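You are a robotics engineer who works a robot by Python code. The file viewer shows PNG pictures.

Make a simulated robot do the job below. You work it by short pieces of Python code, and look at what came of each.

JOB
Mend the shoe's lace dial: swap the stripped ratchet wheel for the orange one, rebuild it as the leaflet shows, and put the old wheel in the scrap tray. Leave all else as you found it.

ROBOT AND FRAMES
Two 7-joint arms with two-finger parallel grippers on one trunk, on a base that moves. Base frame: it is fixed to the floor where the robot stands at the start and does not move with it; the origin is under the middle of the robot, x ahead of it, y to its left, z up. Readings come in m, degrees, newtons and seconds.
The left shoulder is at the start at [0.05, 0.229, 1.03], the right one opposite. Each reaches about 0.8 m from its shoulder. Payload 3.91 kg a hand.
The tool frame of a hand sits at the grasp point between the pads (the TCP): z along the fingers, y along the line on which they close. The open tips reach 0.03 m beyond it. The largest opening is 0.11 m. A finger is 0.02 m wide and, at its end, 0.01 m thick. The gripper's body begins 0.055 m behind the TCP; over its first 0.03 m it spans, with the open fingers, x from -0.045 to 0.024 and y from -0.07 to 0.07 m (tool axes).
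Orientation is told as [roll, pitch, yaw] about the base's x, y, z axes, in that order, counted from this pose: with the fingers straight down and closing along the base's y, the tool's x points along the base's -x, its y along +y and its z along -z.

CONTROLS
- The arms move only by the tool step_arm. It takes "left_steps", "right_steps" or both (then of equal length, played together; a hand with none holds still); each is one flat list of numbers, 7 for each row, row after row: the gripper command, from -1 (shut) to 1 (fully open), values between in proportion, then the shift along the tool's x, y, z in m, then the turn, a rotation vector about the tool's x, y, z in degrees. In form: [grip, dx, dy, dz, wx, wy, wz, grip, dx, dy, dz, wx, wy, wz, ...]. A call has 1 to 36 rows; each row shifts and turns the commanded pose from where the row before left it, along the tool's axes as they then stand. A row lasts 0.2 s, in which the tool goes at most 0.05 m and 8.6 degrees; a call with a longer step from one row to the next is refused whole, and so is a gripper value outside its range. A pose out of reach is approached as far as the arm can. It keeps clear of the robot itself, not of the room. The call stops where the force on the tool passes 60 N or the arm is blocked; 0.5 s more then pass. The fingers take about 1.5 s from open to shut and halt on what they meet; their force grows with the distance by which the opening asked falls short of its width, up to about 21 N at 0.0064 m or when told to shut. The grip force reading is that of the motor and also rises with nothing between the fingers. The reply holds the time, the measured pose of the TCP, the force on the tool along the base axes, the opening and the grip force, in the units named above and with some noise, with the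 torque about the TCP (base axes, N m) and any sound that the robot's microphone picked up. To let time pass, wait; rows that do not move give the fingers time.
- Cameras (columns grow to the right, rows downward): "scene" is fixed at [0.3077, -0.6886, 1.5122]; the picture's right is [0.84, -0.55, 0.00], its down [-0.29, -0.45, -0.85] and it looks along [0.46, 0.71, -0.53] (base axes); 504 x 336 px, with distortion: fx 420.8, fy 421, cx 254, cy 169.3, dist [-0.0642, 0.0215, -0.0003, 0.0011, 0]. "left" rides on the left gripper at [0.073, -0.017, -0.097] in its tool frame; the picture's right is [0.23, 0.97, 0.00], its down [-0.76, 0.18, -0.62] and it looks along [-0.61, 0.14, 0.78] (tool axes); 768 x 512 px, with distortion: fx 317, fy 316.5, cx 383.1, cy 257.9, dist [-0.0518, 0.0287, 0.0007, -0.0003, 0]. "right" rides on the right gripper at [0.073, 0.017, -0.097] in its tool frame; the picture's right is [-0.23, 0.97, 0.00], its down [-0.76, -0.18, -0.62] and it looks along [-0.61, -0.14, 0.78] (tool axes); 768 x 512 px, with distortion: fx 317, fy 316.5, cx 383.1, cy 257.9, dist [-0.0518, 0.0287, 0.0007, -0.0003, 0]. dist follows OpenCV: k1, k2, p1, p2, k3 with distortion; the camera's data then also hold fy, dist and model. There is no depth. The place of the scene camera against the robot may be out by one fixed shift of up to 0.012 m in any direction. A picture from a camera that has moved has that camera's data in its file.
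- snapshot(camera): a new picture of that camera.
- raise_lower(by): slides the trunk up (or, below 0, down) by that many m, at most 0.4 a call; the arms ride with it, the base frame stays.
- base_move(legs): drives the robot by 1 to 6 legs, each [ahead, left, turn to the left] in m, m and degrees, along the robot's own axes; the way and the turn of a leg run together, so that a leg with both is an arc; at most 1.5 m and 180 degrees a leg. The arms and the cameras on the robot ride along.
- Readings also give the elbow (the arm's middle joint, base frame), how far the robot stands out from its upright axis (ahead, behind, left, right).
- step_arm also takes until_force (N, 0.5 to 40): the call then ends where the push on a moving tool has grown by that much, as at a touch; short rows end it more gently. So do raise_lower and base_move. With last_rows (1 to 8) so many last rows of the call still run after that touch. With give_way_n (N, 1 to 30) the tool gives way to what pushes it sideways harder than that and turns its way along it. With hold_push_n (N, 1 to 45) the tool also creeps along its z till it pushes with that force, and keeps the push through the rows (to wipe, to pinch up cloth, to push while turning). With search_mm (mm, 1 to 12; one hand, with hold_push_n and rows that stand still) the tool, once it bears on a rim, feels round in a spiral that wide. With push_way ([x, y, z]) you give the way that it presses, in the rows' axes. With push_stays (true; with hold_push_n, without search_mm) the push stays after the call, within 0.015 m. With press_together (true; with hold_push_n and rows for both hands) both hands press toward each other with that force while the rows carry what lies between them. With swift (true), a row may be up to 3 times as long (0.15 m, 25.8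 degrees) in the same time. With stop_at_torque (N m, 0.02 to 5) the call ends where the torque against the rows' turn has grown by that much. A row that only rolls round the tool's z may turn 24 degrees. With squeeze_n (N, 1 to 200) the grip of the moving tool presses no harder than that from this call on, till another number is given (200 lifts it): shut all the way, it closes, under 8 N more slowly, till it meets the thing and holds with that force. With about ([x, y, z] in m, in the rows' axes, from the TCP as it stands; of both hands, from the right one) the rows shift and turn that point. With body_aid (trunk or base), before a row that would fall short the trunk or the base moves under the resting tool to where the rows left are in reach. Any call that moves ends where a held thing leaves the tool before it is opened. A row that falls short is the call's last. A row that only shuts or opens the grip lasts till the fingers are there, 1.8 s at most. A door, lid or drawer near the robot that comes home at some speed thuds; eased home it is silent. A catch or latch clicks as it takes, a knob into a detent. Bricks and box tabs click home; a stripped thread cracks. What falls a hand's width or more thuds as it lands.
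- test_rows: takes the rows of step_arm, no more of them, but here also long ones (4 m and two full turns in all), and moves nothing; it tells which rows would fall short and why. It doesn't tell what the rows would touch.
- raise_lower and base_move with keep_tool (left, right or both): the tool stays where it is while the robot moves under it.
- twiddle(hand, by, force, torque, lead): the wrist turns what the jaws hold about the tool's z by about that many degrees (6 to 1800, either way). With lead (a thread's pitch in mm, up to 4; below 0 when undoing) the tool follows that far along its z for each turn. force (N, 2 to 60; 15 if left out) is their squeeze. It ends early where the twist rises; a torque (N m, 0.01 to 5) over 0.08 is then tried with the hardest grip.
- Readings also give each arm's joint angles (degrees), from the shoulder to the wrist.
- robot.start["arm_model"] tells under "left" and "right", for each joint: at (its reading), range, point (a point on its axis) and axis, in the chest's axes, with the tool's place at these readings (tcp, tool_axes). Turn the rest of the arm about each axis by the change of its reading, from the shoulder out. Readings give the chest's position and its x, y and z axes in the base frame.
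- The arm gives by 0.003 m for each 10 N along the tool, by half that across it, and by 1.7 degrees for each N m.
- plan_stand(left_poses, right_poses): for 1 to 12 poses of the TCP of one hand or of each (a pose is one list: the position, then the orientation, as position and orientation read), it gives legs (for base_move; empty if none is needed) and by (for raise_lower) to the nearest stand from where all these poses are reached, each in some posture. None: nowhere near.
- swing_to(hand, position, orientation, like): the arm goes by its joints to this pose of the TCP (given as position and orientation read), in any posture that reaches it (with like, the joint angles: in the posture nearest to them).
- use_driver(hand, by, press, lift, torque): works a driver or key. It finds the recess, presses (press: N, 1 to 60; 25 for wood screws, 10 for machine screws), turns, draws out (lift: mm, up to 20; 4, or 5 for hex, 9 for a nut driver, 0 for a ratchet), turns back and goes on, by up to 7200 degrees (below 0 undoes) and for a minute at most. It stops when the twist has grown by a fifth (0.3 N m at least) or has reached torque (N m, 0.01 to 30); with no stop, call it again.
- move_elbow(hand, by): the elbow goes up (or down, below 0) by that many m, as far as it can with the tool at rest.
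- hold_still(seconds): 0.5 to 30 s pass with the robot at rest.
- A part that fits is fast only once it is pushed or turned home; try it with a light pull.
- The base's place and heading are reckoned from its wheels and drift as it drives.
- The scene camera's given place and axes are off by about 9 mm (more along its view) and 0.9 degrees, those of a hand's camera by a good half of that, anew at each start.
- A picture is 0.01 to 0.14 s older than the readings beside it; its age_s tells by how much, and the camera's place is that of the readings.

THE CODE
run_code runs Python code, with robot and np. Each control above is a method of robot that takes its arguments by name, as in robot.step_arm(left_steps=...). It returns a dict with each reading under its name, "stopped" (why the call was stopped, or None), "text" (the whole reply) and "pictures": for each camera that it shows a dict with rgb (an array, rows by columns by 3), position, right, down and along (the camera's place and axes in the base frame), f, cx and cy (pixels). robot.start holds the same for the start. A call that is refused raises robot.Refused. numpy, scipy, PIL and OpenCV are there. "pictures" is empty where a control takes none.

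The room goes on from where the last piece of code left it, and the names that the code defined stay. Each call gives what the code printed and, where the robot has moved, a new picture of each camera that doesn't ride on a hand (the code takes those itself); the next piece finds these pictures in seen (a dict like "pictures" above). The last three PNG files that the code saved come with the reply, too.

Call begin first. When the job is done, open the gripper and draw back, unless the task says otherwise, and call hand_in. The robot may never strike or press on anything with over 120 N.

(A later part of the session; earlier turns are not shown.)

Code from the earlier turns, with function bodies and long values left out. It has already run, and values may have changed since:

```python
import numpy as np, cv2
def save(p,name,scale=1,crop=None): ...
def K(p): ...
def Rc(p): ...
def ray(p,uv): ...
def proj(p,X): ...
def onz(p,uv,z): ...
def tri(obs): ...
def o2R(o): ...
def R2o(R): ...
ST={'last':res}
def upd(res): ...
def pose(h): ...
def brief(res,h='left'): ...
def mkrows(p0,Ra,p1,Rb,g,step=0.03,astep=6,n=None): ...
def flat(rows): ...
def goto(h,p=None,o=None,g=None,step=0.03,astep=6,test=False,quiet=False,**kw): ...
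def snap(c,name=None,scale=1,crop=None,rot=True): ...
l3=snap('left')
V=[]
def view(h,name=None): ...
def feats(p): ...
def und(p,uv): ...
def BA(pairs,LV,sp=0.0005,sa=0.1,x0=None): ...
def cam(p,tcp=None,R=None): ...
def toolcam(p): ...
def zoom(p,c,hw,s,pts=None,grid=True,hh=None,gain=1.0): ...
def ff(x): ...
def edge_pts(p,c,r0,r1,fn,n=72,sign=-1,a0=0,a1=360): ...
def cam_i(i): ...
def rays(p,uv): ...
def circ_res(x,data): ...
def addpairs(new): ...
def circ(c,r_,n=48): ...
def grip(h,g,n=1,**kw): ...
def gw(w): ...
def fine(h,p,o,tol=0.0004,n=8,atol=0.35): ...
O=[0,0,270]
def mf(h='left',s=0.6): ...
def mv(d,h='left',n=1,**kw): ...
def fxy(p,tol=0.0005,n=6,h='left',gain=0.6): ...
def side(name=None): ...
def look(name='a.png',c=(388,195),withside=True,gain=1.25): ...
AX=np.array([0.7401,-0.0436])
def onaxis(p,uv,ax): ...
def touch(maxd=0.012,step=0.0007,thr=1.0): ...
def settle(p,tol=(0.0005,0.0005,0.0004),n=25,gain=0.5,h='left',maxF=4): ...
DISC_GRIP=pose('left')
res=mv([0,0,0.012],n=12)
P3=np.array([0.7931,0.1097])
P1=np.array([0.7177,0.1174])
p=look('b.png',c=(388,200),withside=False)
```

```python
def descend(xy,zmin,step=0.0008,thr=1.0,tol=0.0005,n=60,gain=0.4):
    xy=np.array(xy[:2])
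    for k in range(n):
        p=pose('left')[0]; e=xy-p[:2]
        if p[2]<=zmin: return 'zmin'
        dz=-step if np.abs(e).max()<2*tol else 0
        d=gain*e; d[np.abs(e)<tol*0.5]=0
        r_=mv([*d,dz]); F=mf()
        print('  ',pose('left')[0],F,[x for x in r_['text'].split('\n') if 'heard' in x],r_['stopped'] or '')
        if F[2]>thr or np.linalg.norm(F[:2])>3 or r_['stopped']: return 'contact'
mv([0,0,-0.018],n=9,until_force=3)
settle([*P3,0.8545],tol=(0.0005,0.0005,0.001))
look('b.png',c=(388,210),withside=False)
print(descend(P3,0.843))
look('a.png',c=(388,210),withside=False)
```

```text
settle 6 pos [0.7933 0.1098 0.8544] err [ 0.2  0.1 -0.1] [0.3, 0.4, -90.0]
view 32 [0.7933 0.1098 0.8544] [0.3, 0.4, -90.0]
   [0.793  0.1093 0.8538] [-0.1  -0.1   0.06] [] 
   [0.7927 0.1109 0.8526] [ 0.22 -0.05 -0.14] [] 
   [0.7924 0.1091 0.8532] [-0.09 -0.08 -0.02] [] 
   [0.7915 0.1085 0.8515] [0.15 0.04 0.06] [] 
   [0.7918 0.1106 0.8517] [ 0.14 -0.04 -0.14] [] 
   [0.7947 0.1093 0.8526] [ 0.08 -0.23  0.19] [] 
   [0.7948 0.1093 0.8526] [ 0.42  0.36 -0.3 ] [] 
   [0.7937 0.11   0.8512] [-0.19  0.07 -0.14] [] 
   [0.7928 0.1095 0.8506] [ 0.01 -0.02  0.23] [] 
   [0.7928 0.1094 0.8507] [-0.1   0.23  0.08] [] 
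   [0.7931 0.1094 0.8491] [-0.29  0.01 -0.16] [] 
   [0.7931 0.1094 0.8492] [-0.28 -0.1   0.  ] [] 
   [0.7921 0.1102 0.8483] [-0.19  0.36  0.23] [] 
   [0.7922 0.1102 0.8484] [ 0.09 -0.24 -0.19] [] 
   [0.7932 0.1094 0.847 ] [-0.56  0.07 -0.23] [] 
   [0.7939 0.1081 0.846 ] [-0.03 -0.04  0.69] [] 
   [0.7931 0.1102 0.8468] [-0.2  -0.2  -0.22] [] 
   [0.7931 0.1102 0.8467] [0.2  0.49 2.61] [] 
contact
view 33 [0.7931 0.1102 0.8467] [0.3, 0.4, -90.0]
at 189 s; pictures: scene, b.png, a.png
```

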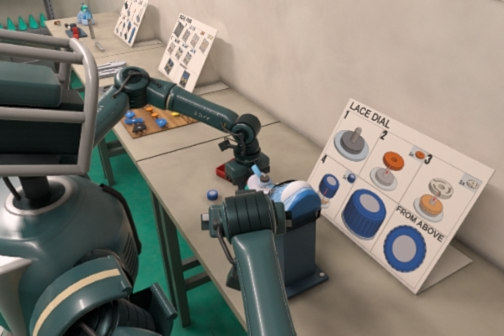

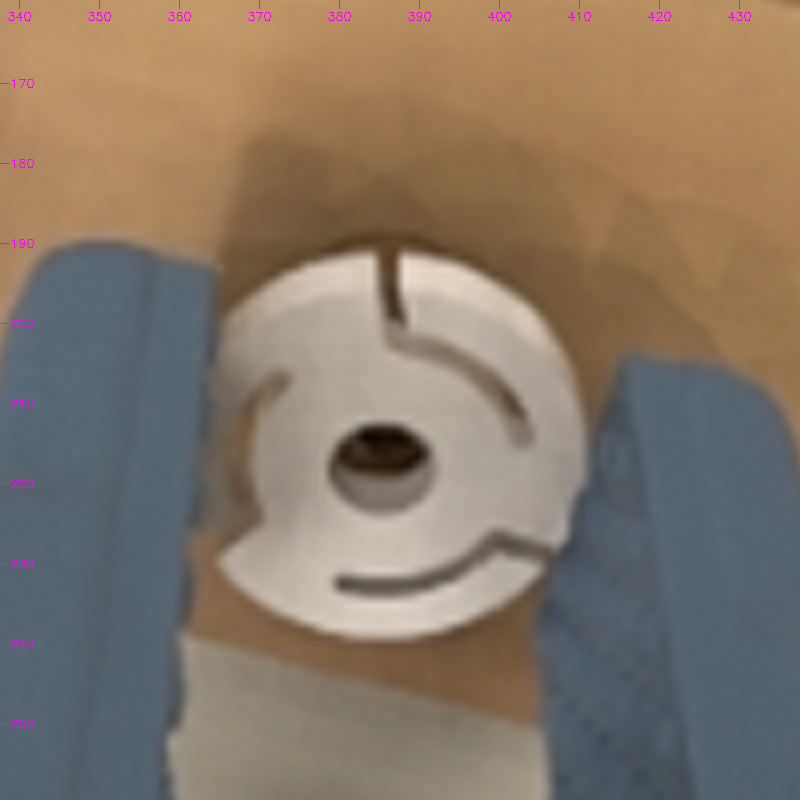

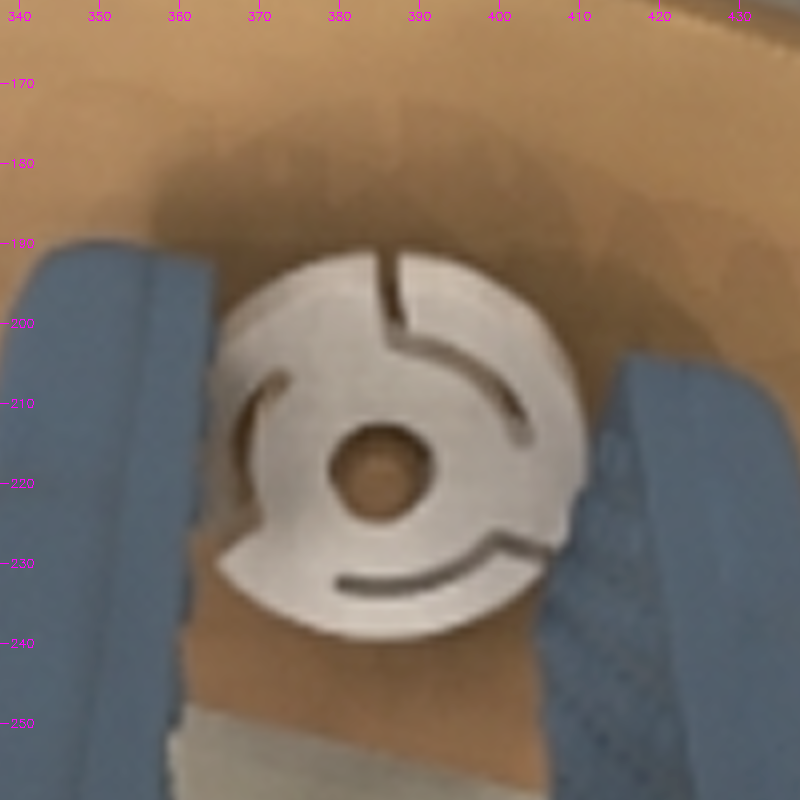

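```python
DISC_PARK=pose('left')
grip('left',gw(0.031))
mv([0,0,0.025],n=5); look('b.png',c=(388,200),withside=False)
goto('left',[0.785,0.125,0.92],O,quiet=True,step=0.02)
goto('left',[0.78,0.125,1.08],O,quiet=True)
goto('left',[*AX,1.07],O,quiet=True)
grip('left',gw(0.034))
goto('left',[*AX,1.037],O,quiet=True,step=0.008)
settle([*AX,1.036],tol=(0.0006,0.0006,0.001))
look(c=(388,205),gain=1.6)
```

```text
t 189.4 stop None | p [0.7926, 0.1104, 0.8445] o [0.3, 0.4, -90.0] F [0.0, 0.7, 0.5] M [0.05, -0.01, 0.04] w 0.0314 gf 0.0
   >> left joints allow a turn about the tool's z of: [310.0, -40.0]
view 34 [0.7932 0.11   0.8698] [0.3, 0.3, -90.2]
t 195.9 stop None | p [0.7405, -0.0435, 1.0684] o [0.4, 0.3, -89.9] F [0.2, 0.0, -0.5] M [-0.03, 0.01, -0.03] w 0.0344 gf 0.1
   >> left joints allow a turn about the tool's z of: [330.0, -40.0]
settle 2 pos [ 0.7397 -0.0442  1.0365] err [-0.4 -0.6  0.5] [0.2, -0.2, -90.0]
view 35 [ 0.7397 -0.0442  1.0365] [0.2, -0.2, -90.0]
at 200 s; pictures: scene, b.png, a.png
```

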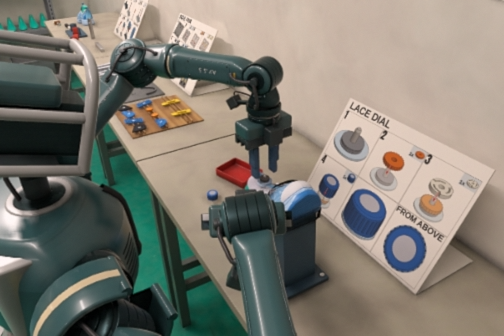

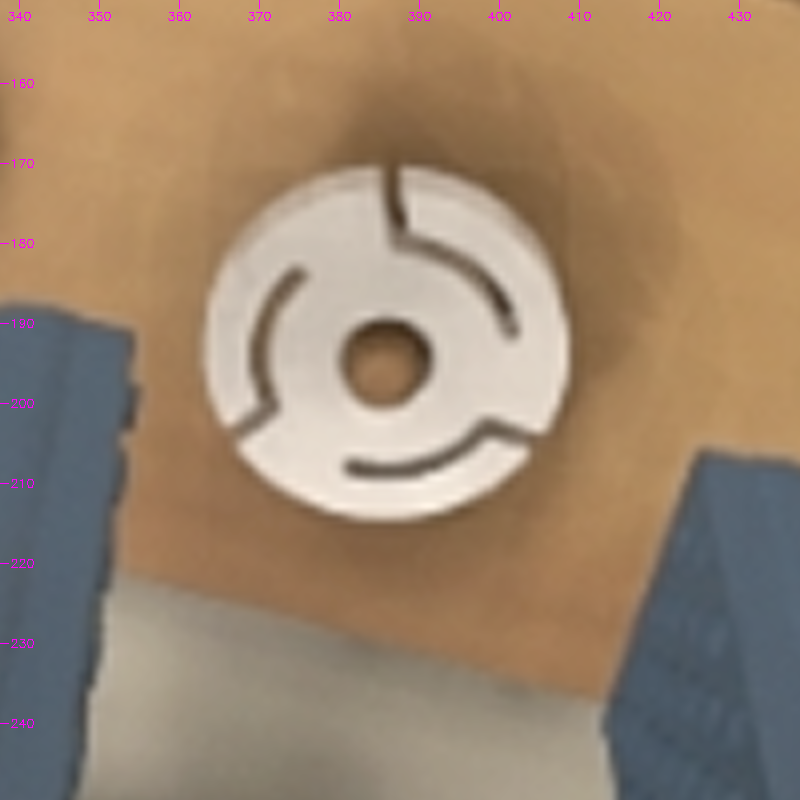

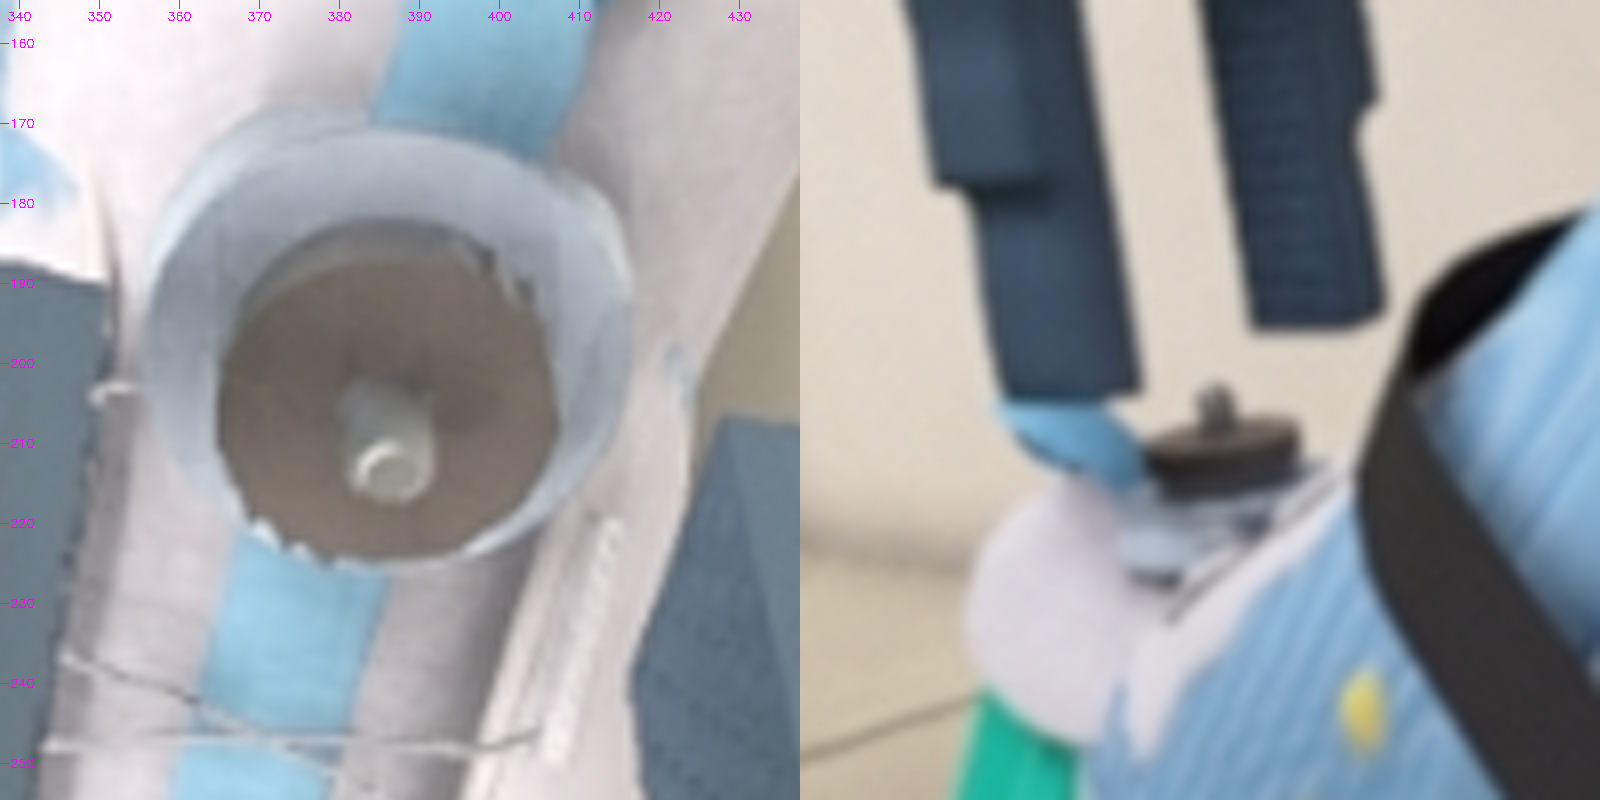

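```python
grip('left',gw(0.012))
settle([*AX,1.0315],tol=(0.0007,0.0007,0.0008))
print(descend(AX,1.024,tol=0.0008)); Z_OLD=pose('left')[0][2]
mv([0,0,0.006],n=2)
grip('left',gw(0.033))
settle([*AX,Z_OLD-0.003])
look(c=(388,205),gain=1.6)
```

```text
t 200.8 stop None | p [0.7403, -0.0439, 1.0365] o [-0.1, 0.2, -90.1] F [0.2, 0.5, 0.4] M [-0.02, 0.01, -0.02] w 0.0122 gf 0.1
   >> left joints allow a turn about the tool's z of: [330.0, -40.0]
settle 3 pos [ 0.74   -0.0431  1.0323] err [-0.1  0.5  0.8] [-0.1, 0.2, -90.1]
   [ 0.7397 -0.0451  1.0319] [0.38 0.19 0.14] [] 
   [ 0.7376 -0.045   1.0306] [ 0.11  0.1  -0.28] [] 
   [ 0.7408 -0.0425  1.0313] [ 0.15  0.27 -0.25] [] 
   [ 0.7407 -0.0419  1.0303] [-0.27 -0.16  0.24] [] 
   [ 0.7396 -0.0429  1.0305] [-0.14  0.3  -0.05] [] 
   [ 0.7416 -0.045   1.0284] [ 0.05 -0.01 -0.28] [] 
   [ 0.7398 -0.0434  1.0299] [ 0.25 -0.09 -0.09] [] 
   [ 0.7396 -0.0428  1.0271] [-0.24  0.06 -0.27] [] 
   [ 0.741  -0.0443  1.0267] [-0.13  0.05  0.81] [] 
   [ 0.7406 -0.0441  1.0267] [ 0.82 -0.71  2.12] [] 
contact
t 215.3 stop None | p [0.7382, -0.0454, 1.0328] o [-0.1, 0.2, -90.1] F [0.8, 0.9, 1.5] M [0.01, 0.0, -0.01] w 0.0329 gf 0.1
   >> left joints allow a turn about the tool's z of: [330.0, -40.0]
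settle 24 pos [ 0.7402 -0.0439  1.0238] err [ 0.1 -0.3  0.1] [-0.1, 0.2, -90.1]
view 36 [ 0.7402 -0.0439  1.0238] [-0.1, 0.2, -90.1]
at 227 s; pictures: scene, a.png
```

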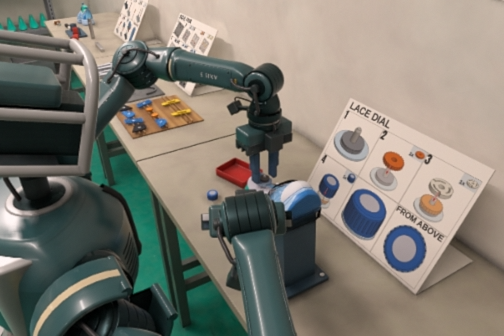

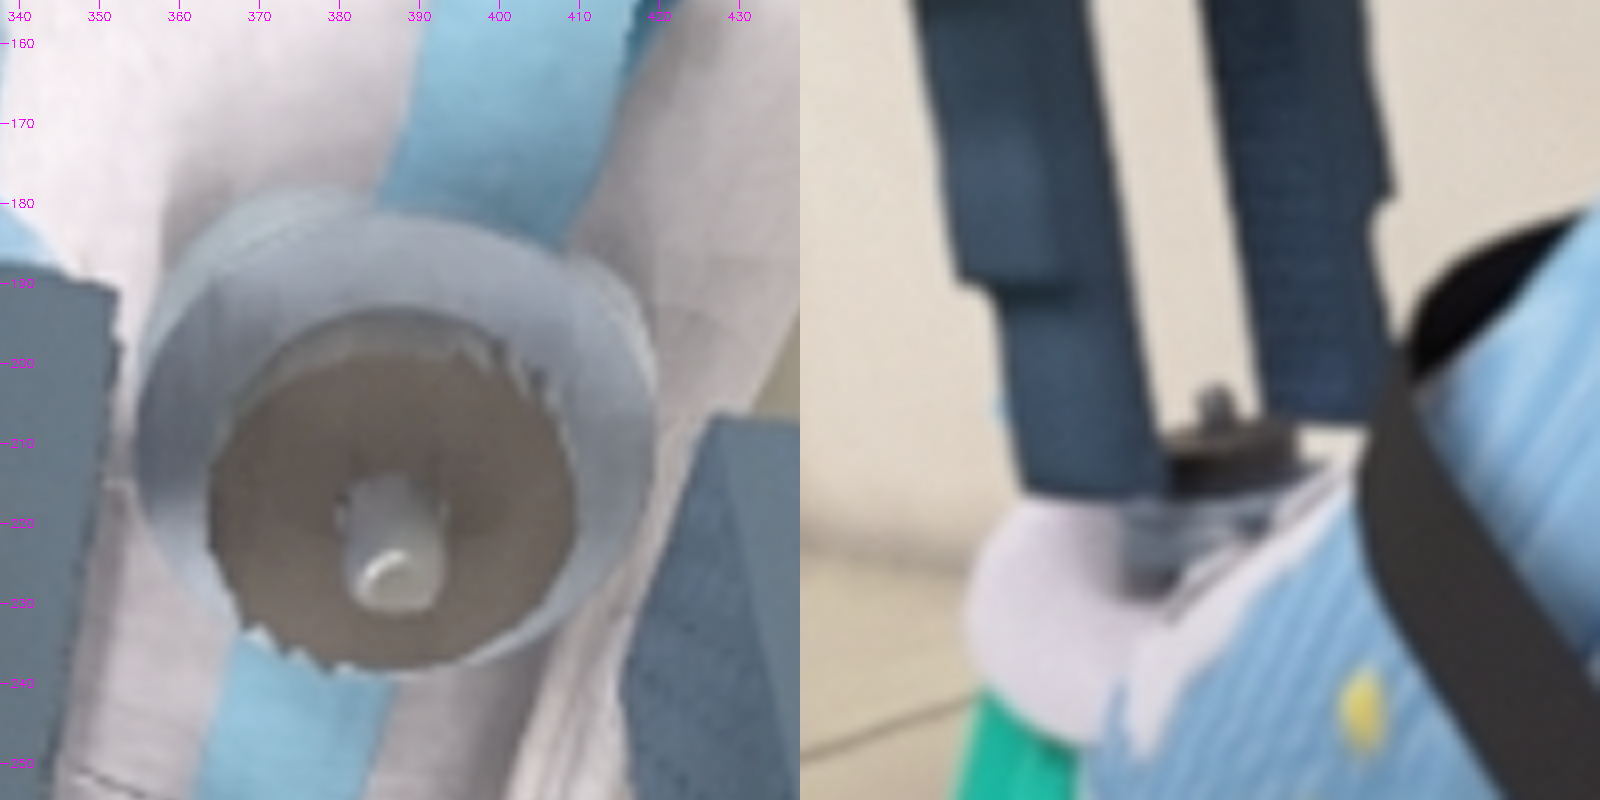

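```python
grip('left',-1,squeeze_n=12); print(mf()); OLD_GRIP=pose('left'); print(OLD_GRIP[0],ST['last']['left_grip_width'])
look('b.png',c=(388,205),gain=1.6)
res=mv([0,0,0.016],n=14,until_force=8); brief(res)
look(c=(388,205),gain=1.6)
```

```text
t 227.8 stop None | p [0.7407, -0.0436, 1.0239] o [-0.2, -0.1, -90.0] F [0.0, 1.0, -0.4] M [0.0, -0.04, 0.01] w 0.0225 gf 12.2
   >> left joints allow a turn about the tool's z of: [330.0, -40.0]
[ 0.11  0.05 -0.24]
[ 0.7407 -0.0436  1.0238] 0.0224
view 37 [ 0.7407 -0.0436  1.0238] [-0.2, -0.2, -90.0]
t 232.1 stop None | p [0.7401, -0.0433, 1.0393] o [-0.2, -0.2, -90.0] F [-0.3, 0.0, 0.3] M [-0.01, 0.0, -0.03] w 0.0224 gf 11.6
   >> left joints allow a turn about the tool's z of: [330.0, -40.0]
view 38 [ 0.7401 -0.0433  1.0393] [-0.2, -0.2, -90.0]
at 233 s; pictures: scene, b.png, a.png
```

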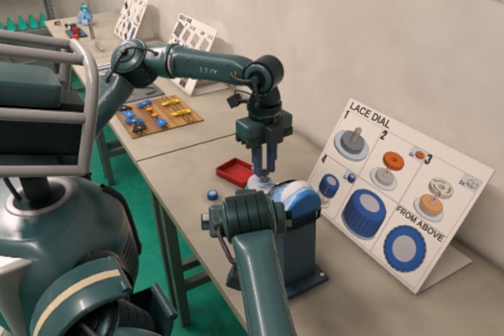

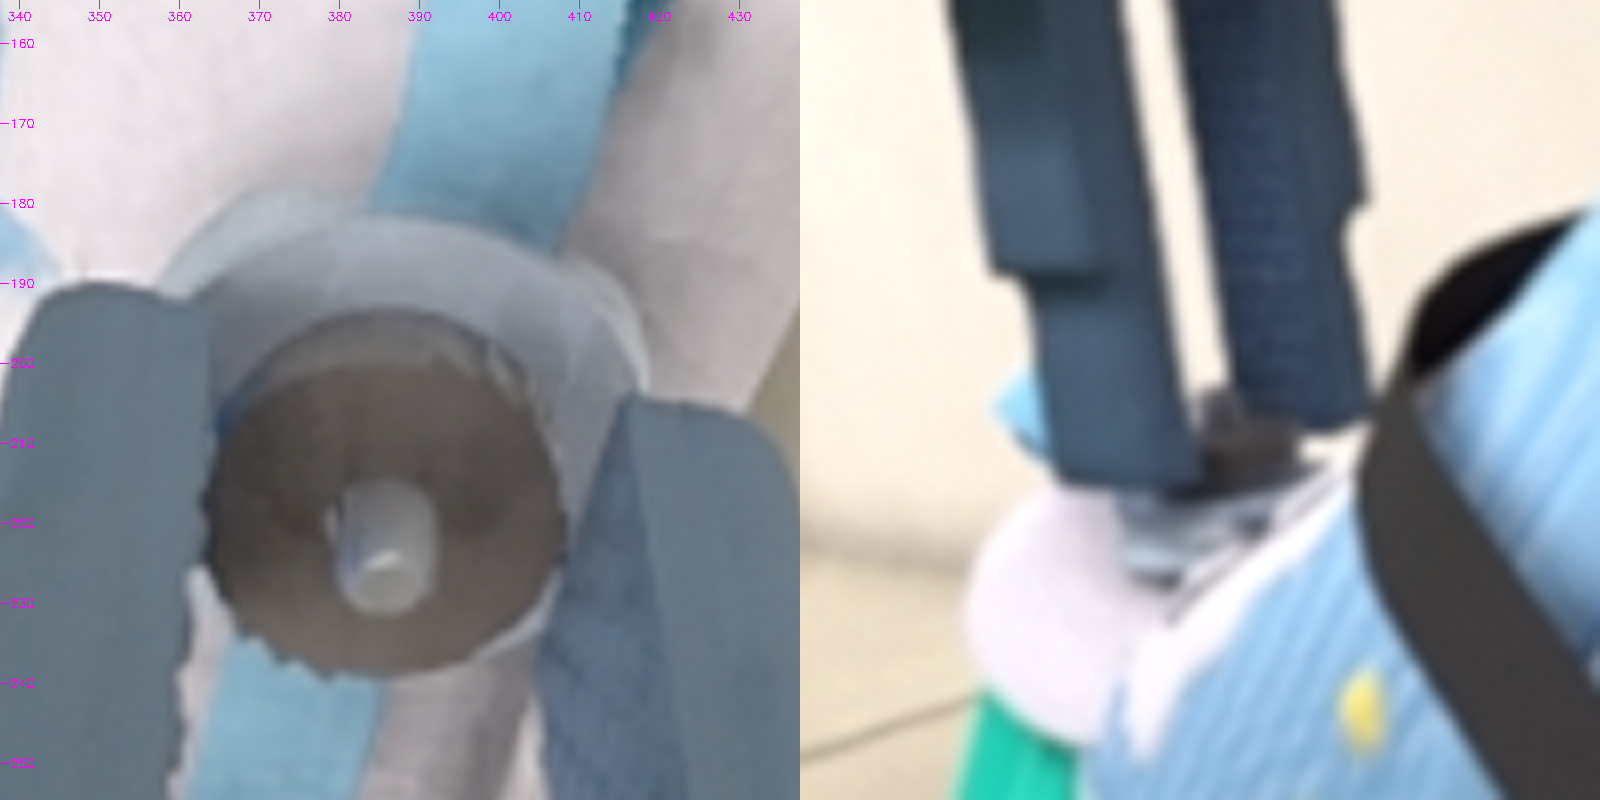

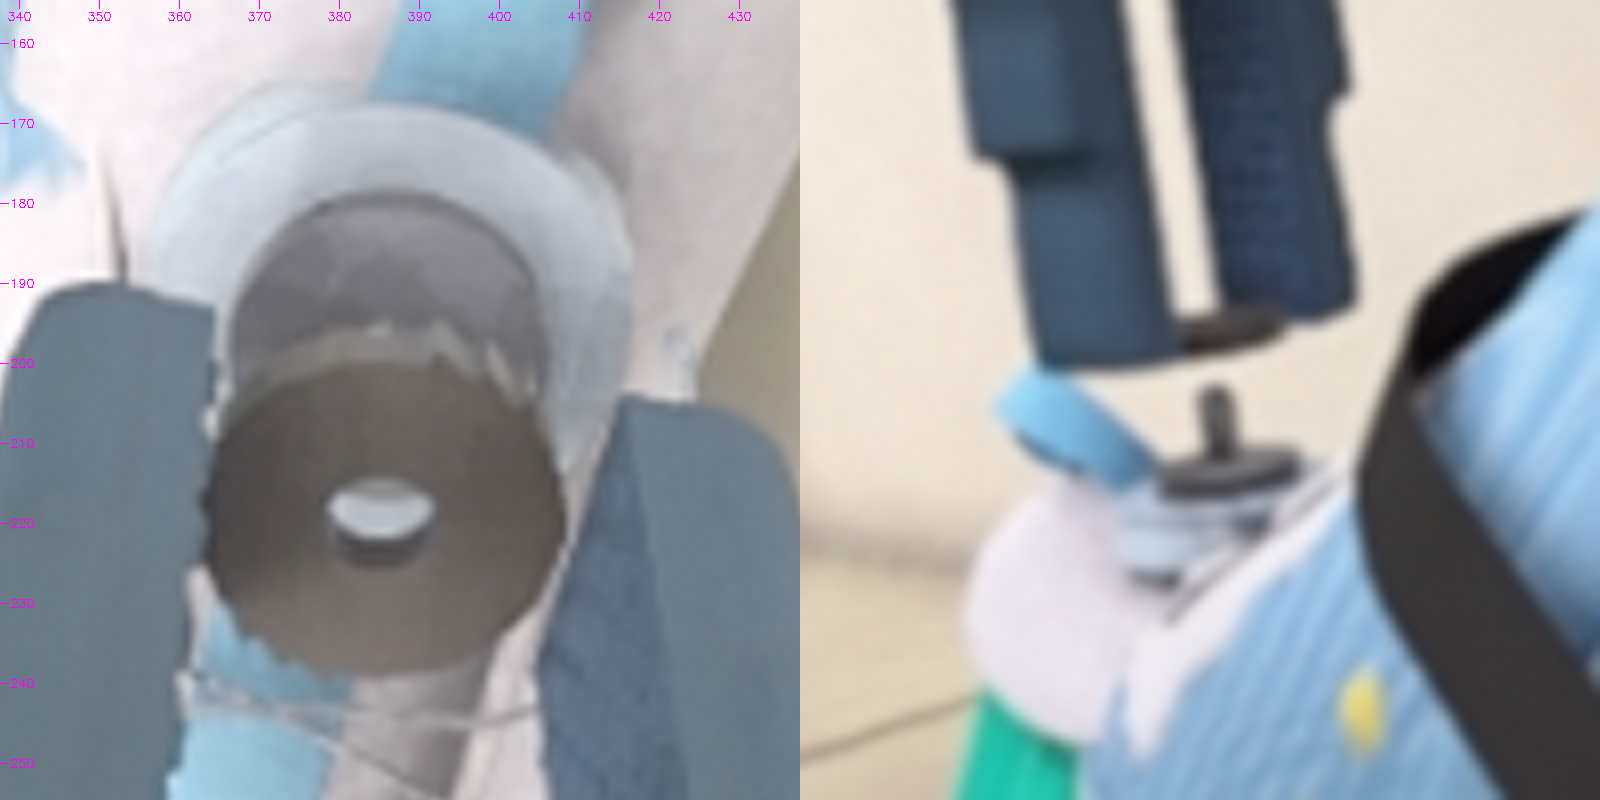

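```python
mv([0,0,0.04],n=4)
goto('left',[0.80,0.20,1.08],O,quiet=True,step=0.02)
goto('left',[0.845,0.25,0.85],O,test=True)
goto('left',[0.845,0.25,0.89],O,step=0.02)
view('left','a.png')
```

```text
every row is in reach
t 239.3 stop None | p [0.8443, 0.2508, 0.8903] o [-0.1, 0.1, -90.1] F [-0.5, 0.1, 0.6] M [0.0, -0.04, -0.02] w 0.0224 gf 12.5
   >> left joints allow a turn about the tool's z of: [290.0, -60.0]
view 39 [0.8443 0.2509 0.8905] [-0.1, 0.1, -90.0]
at 240 s; pictures: scene, a.png
```

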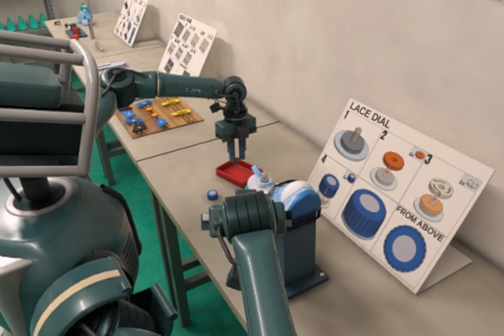

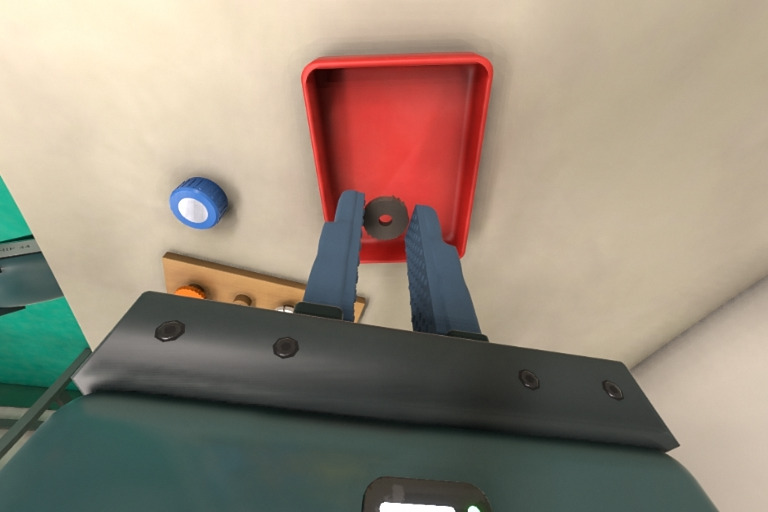

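```python
cs=np.array([onz(cam(V[-1]),uv,0.82) for uv in [(303,58),(494,54),(465,260),(331,263)]]); print(cs,cs.mean(0))
TR=cs.mean(0)[:2]
goto('left',[*TR,0.848],O,step=0.008,until_force=3)
res=mv([0,0,-0.022],n=24,until_force=2.5); brief(res); print(mf())
mv([0,0,0.0015])
grip('left',gw(0.032))
mv([0,0,0.06],n=6)
view('left','a.png')
```

```text
[[0.7931 0.3014 0.82  ]
 [0.8796 0.3231 0.82  ]
 [0.9128 0.2041 0.82  ]
 [0.8217 0.1801 0.82  ]] [0.8518 0.2522 0.82  ]
t 242.0 stop None | p [0.8527, 0.2522, 0.848] o [-0.1, 0.1, -90.1] F [0.7, 0.3, 0.4] M [0.04, 0.01, -0.01] w 0.0224 gf 13.2
   >> left joints allow a turn about the tool's z of: [290.0, -60.0]
t 246.0 stop stopped in row 17 (left hand): the force on the tool changed by as much as was asked; the commanded pose now lies on the row's line, as far along as the tool got | p [0.854, 0.2509, 0.8348] o [-0.1, 0.0, -90.1] F [-0.1, 0.0, 0.7] M [-0.02, 0.0, 0.02] w 0.0224 gf 12.4
   >> left joints allow a turn about the tool's z of: [290.0, -60.0]
   >> stopped in row 17 (left hand): the force on the tool changed by as much as was asked; the commanded pose now lies on the row's line, as far along as the tool got
[ 0.14 -0.23  0.31]
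t 247.6 stop None | p [0.8532, 0.2524, 0.8351] o [0.3, -0.2, -90.0] F [-0.7, 1.1, 0.1] M [-0.02, 0.05, 0.03] w 0.0323 gf 0.1
   >> left joints allow a turn about the tool's z of: [290.0, -60.0]
view 40 [0.8532 0.2515 0.8965] [0.3, -0.2, -90.0]
at 250 s; pictures: scene, a.png
```

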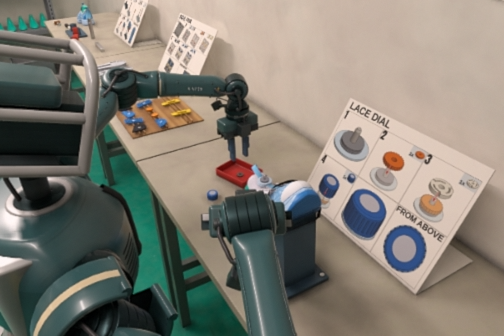

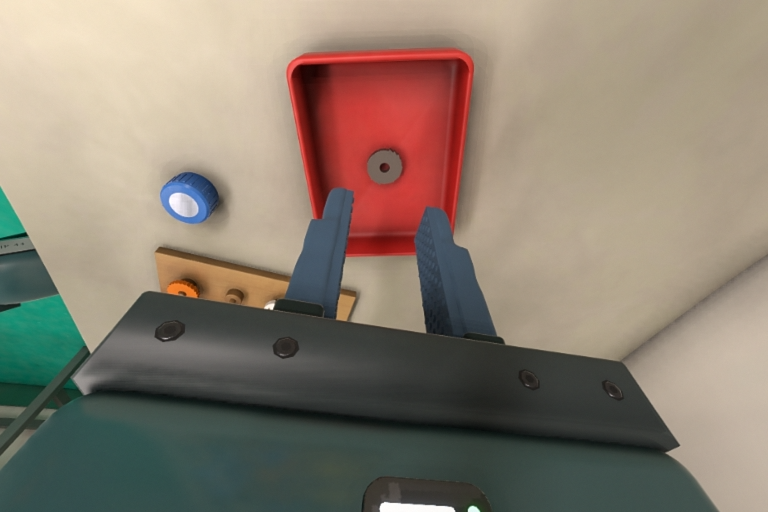

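```python
goto('left',[0.72,0.135,0.90],O,quiet=True,step=0.02)
goto('left',[*P1,0.862],O,step=0.006,until_force=4)
settle([*P1,0.86],tol=(0.0006,0.0006,0.0012))
p=view('left'); po=p
c=proj(cam(p),[*P1,0.821])[0]; print(c)
a=zoom(p,c,32,12,gain=1.1); b=zoom(V[38],(385,219),32,12,gain=1.8)
save(np.hstack([a,b]),'a.png')
lf=dict(rgb=l3['rgb'][::-1,::-1].copy())
save(np.hstack([zoom(lf,(427,330),40,10),zoom(lf,(551,365),50,8)]),'b.png')
```

```text
t 253.9 stop None | p [0.7178, 0.1186, 0.8622] o [0.0, 0.2, -90.0] F [-0.5, 0.0, -0.4] M [-0.01, -0.02, -0.02] w 0.0323 gf 0.0
   >> left joints allow a turn about the tool's z of: [320.0, -20.0]
settle 5 pos [0.7181 0.1176 0.8599] err [ 0.4  0.2 -0.1] [0.1, 0.1, -90.0]
view 41 [0.7181 0.1176 0.8599] [0.1, 0.1, -90.0]
[383.8689 204.9682]
at 258 s; pictures: scene, a.png, b.png
```

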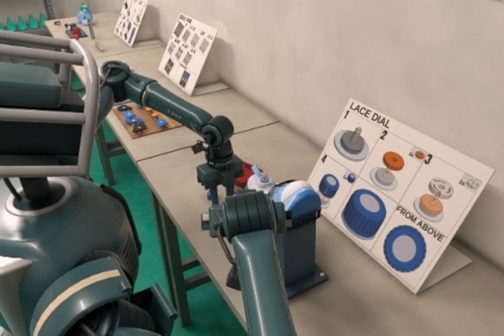

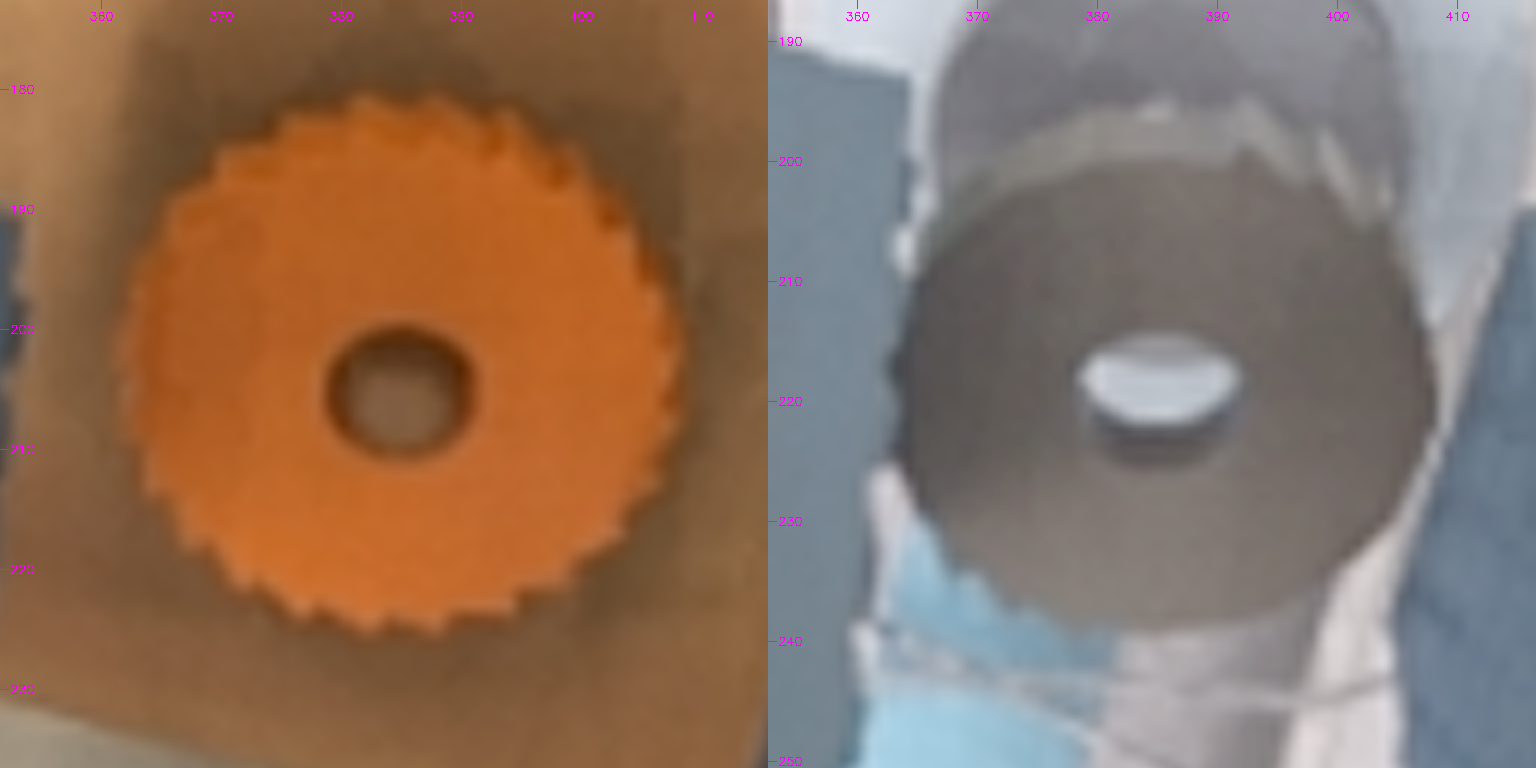

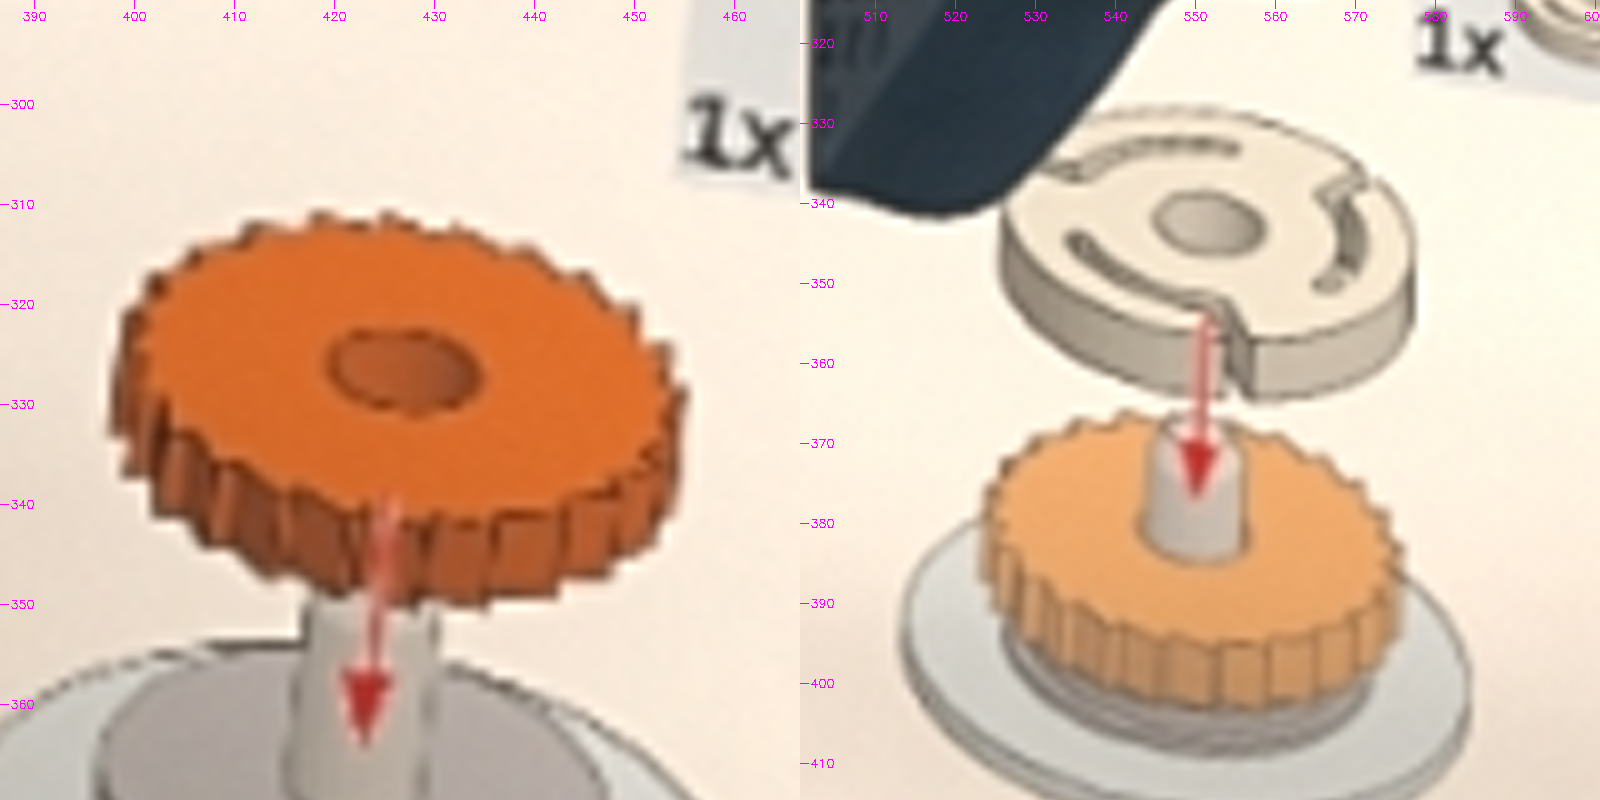

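```python
P1=np.array([0.7181,0.1174])
grip('left',gw(0.012))
mv([0,0,-0.007],n=4,until_force=3)
print(descend(P1,0.845,tol=0.001,gain=0.3)); Z_OR=pose('left')[0][2]
mv([0,0,0.006],n=2)
grip('left',gw(0.033))
settle([*P1,Z_OR-0.0035],gain=0.4)
look(c=(388,210),withside=False)
```

```text
t 259.1 stop None | p [0.7181, 0.1176, 0.8598] o [0.1, 0.1, -90.0] F [1.2, 1.1, 0.6] M [0.01, -0.01, 0.0] w 0.0122 gf 0.1
   >> left joints allow a turn about the tool's z of: [320.0, -20.0]
   [0.7177 0.1197 0.8522] [ 0.44  0.06 -0.21] [] 
   [0.7186 0.1174 0.8527] [0.05 0.2  0.17] [] 
   [0.7186 0.118  0.8517] [-0.26 -0.23 -0.02] [] 
   [0.7173 0.1169 0.8498] [-0.31  0.14 -0.21] [] 
   [0.7184 0.117  0.8494] [ 0.15 -0.05 -0.02] [] 
   [0.717  0.1158 0.8489] [0.04 0.33 1.53] [] 
contact
t 268.2 stop None | p [0.7186, 0.1168, 0.8545] o [0.1, 0.2, -90.0] F [-0.7, -0.4, -0.5] M [0.01, -0.01, -0.02] w 0.0331 gf 0.1
   >> left joints allow a turn about the tool's z of: [320.0, -20.0]
settle 21 pos [0.7185 0.1174 0.8455] err [0.4 0.  0.1] [0.1, 0.1, -90.0]
view 42 [0.7185 0.1174 0.8456] [0.1, 0.1, -90.0]
at 280 s; pictures: scene, a.png
```

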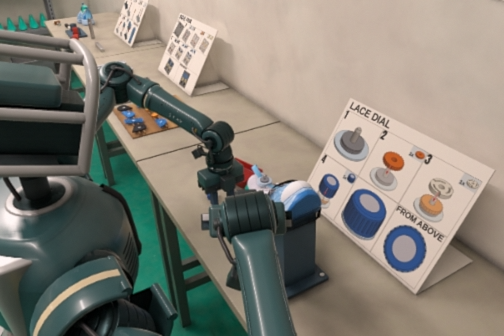

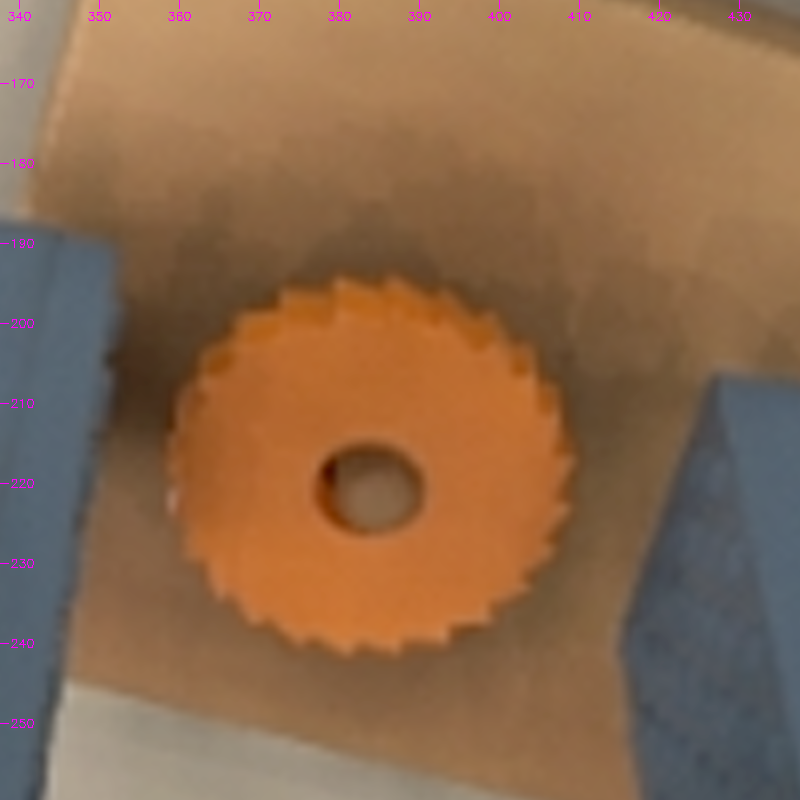

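```python
grip('left',-1,squeeze_n=14); print(mf()); OR_GRIP=pose('left'); print(OR_GRIP[0],ST['last']['left_grip_width'])
res=mv([0,0,0.012],n=10,until_force=8); brief(res)
look('b.png',c=(388,210),withside=False)
goto('left',[0.72,0.135,0.92],O,quiet=True,step=0.015)
goto('left',[0.73,0.13,1.08],O,quiet=True,step=0.02)
goto('left',[*AX,1.07],O,quiet=True,step=0.02)
goto('left',[*AX,1.043],O,step=0.005,until_force=3)
settle([*AX,1.041],tol=(0.0005,0.0005,0.001),gain=0.4)
look(c=(388,210),gain=1.3)
```

```text
t 280.4 stop None | p [0.7185, 0.1174, 0.8456] o [0.1, 0.1, -90.0] F [0.1, -0.7, 0.1] M [0.02, 0.02, 0.0] w 0.0233 gf 12.1
   >> left joints allow a turn about the tool's z of: [320.0, -20.0]
[ 0.03  0.16 -0.18]
[0.7185 0.1173 0.8456] 0.0233
t 283.4 stop None | p [0.7172, 0.1178, 0.8569] o [0.1, 0.1, -90.0] F [-0.1, -1.1, 0.3] M [0.02, -0.02, 0.01] w 0.0233 gf 12.0
   >> left joints allow a turn about the tool's z of: [320.0, -20.0]
view 43 [0.7172 0.1179 0.8568] [0.1, 0.1, -90.0]
t 291.4 stop None | p [0.7389, -0.0445, 1.0444] o [-0.1, 0.3, -89.5] F [0.4, 0.3, 0.4] M [0.03, 0.0, -0.03] w 0.0233 gf 12.4
   >> left joints allow a turn about the tool's z of: [330.0, -40.0]
settle 17 pos [ 0.7395 -0.0438  1.0417] err [-0.6 -0.2  0.7] [-0.1, 0.3, -89.8]
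view 44 [ 0.7395 -0.0437  1.0417] [-0.1, 0.3, -89.8]
at 301 s; pictures: scene, b.png, a.png
```

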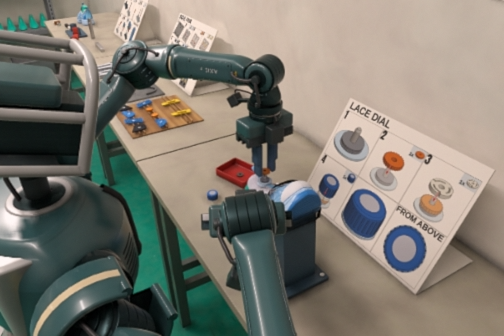

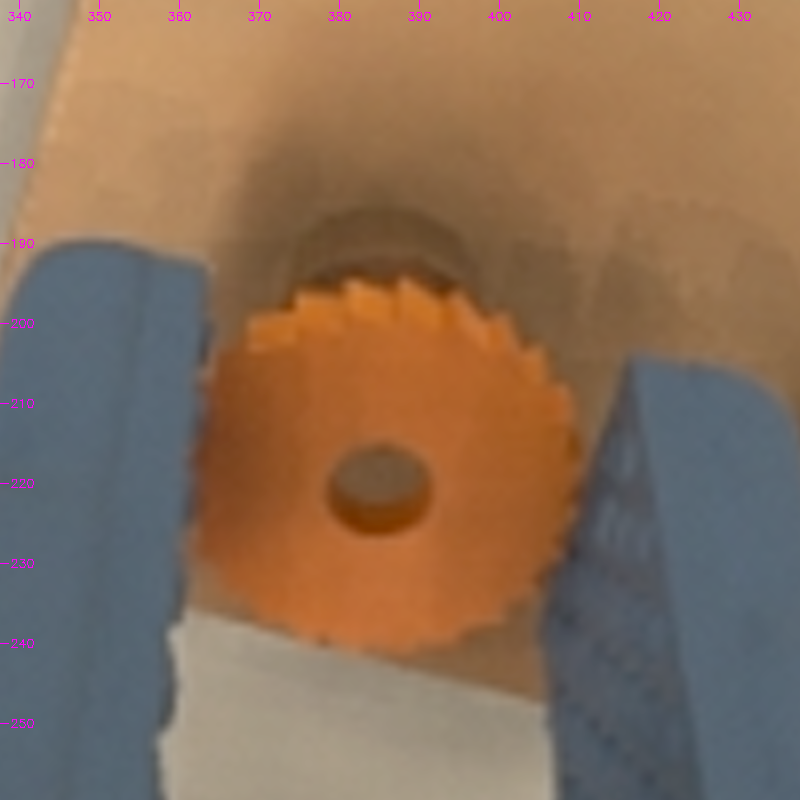

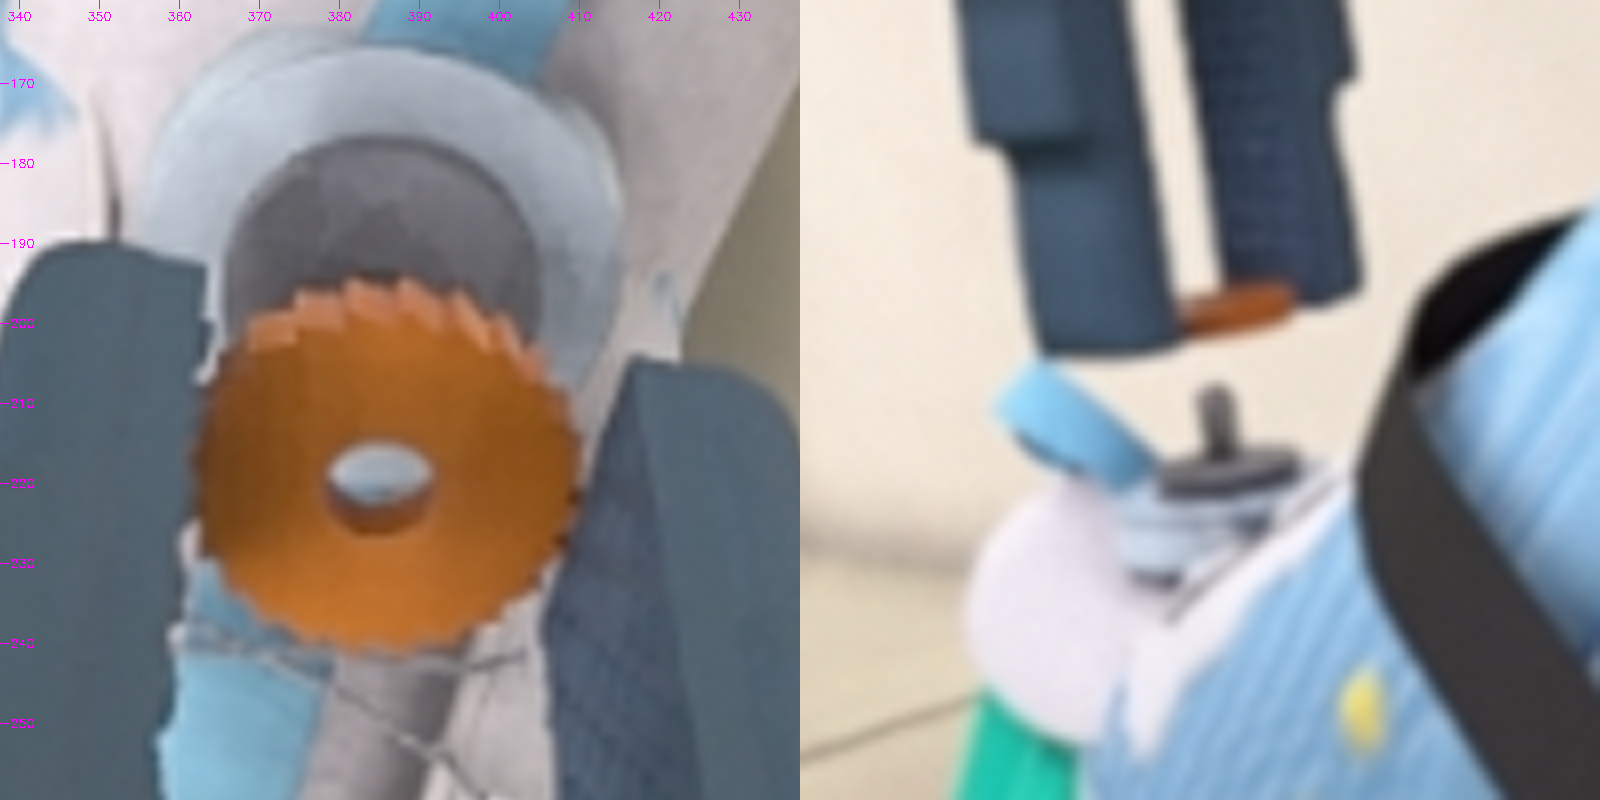

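```python
AX2=np.array([0.7403,-0.0435])
print(descend(AX2,1.0215,tol=0.0006,gain=0.3))
look(c=(388,210),gain=1.3)
```

```text
[ 0.7403 -0.0439  1.041 ] [-0.08  0.11  0.32] [] 
   [ 0.74   -0.0439  1.0394] [ 0.02 -0.05 -0.19] [] 
   [ 0.74   -0.044   1.0393] [-0.01 -0.04 -0.3 ] [] 
   [ 0.7389 -0.0435  1.0385] [-0.14  0.06  0.36] [] 
   [ 0.7414 -0.0433  1.0376] [ 0.06 -0.18 -0.07] [] 
   [ 0.7417 -0.044   1.0377] [0.15 0.26 0.11] [] 
   [ 0.7402 -0.0438  1.0368] [ 0.09 -0.02  0.08] [] 
   [ 0.7402 -0.0439  1.0367] [ 0.26 -0.1  -0.14] [] 
   [ 0.7394 -0.0429  1.0381] [-0.26  0.03  0.3 ] [] 
   [ 0.7413 -0.044   1.0344] [-0.05  0.17 -0.21] [] 
   [ 0.7398 -0.0436  1.0338] [ 0.02 -0.15 -0.3 ] [] 
   [ 0.7396 -0.043   1.0333] [-0.23  0.21  0.34] [] 
   [ 0.7396 -0.043   1.0334] [ 0.08  0.25 -0.3 ] [] 
   [ 0.7398 -0.0433  1.0317] [ 0.72 -0.26  0.2 ] [] 
   [ 0.7399 -0.0429  1.0301] [ 0.07  0.08 -0.01] [] 
   [ 0.7401 -0.0438  1.0299] [-0.48  0.71  0.74] [] 
   [ 0.7415 -0.0436  1.028 ] [-0.17  0.08  0.09] [] 
   [ 0.7415 -0.0436  1.028 ] [ 0.29 -0.03 -0.21] [] 
   [ 0.739  -0.0433  1.0282] [ 0.42 -0.11 -0.03] [] 
   [ 0.7406 -0.0435  1.0288] [ 0.09 -0.18 -0.02] [] 
   [ 0.7407 -0.0434  1.0288] [ 0.21 -0.11 -0.31] [] 
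   [ 0.7413 -0.0435  1.0274] [-0.1   0.14  0.12] [] 
   [ 0.7413 -0.0435  1.0274] [-0.29 -0.65  0.13] [] 
   [ 0.7393 -0.0442  1.0265] [2.17 0.87 0.55] [] 
   [ 0.7386 -0.0431  1.0259] [ 0.57  0.01 -0.15] [] 
   [ 0.7386 -0.0431  1.0259] [ 0.19 -0.06 -0.19] [] 
   [ 0.741  -0.0443  1.0249] [-0.56  0.73 -0.04] [] 
   [ 0.7411 -0.0429  1.0241] [-0.79 -0.32 -0.14] [] 
   [ 0.7411 -0.0429  1.0241] [-0.19  0.04  0.34] [] 
   [ 0.7413 -0.0427  1.0229] [-0.1  -0.28  0.47] [] 
   [ 0.7408 -0.0433  1.0229] [0.25 0.43 2.84] [] 
contact
view 45 [ 0.7408 -0.0433  1.0229] [-0.1, 0.3, -89.6]
at 332 s; pictures: scene, a.png
```

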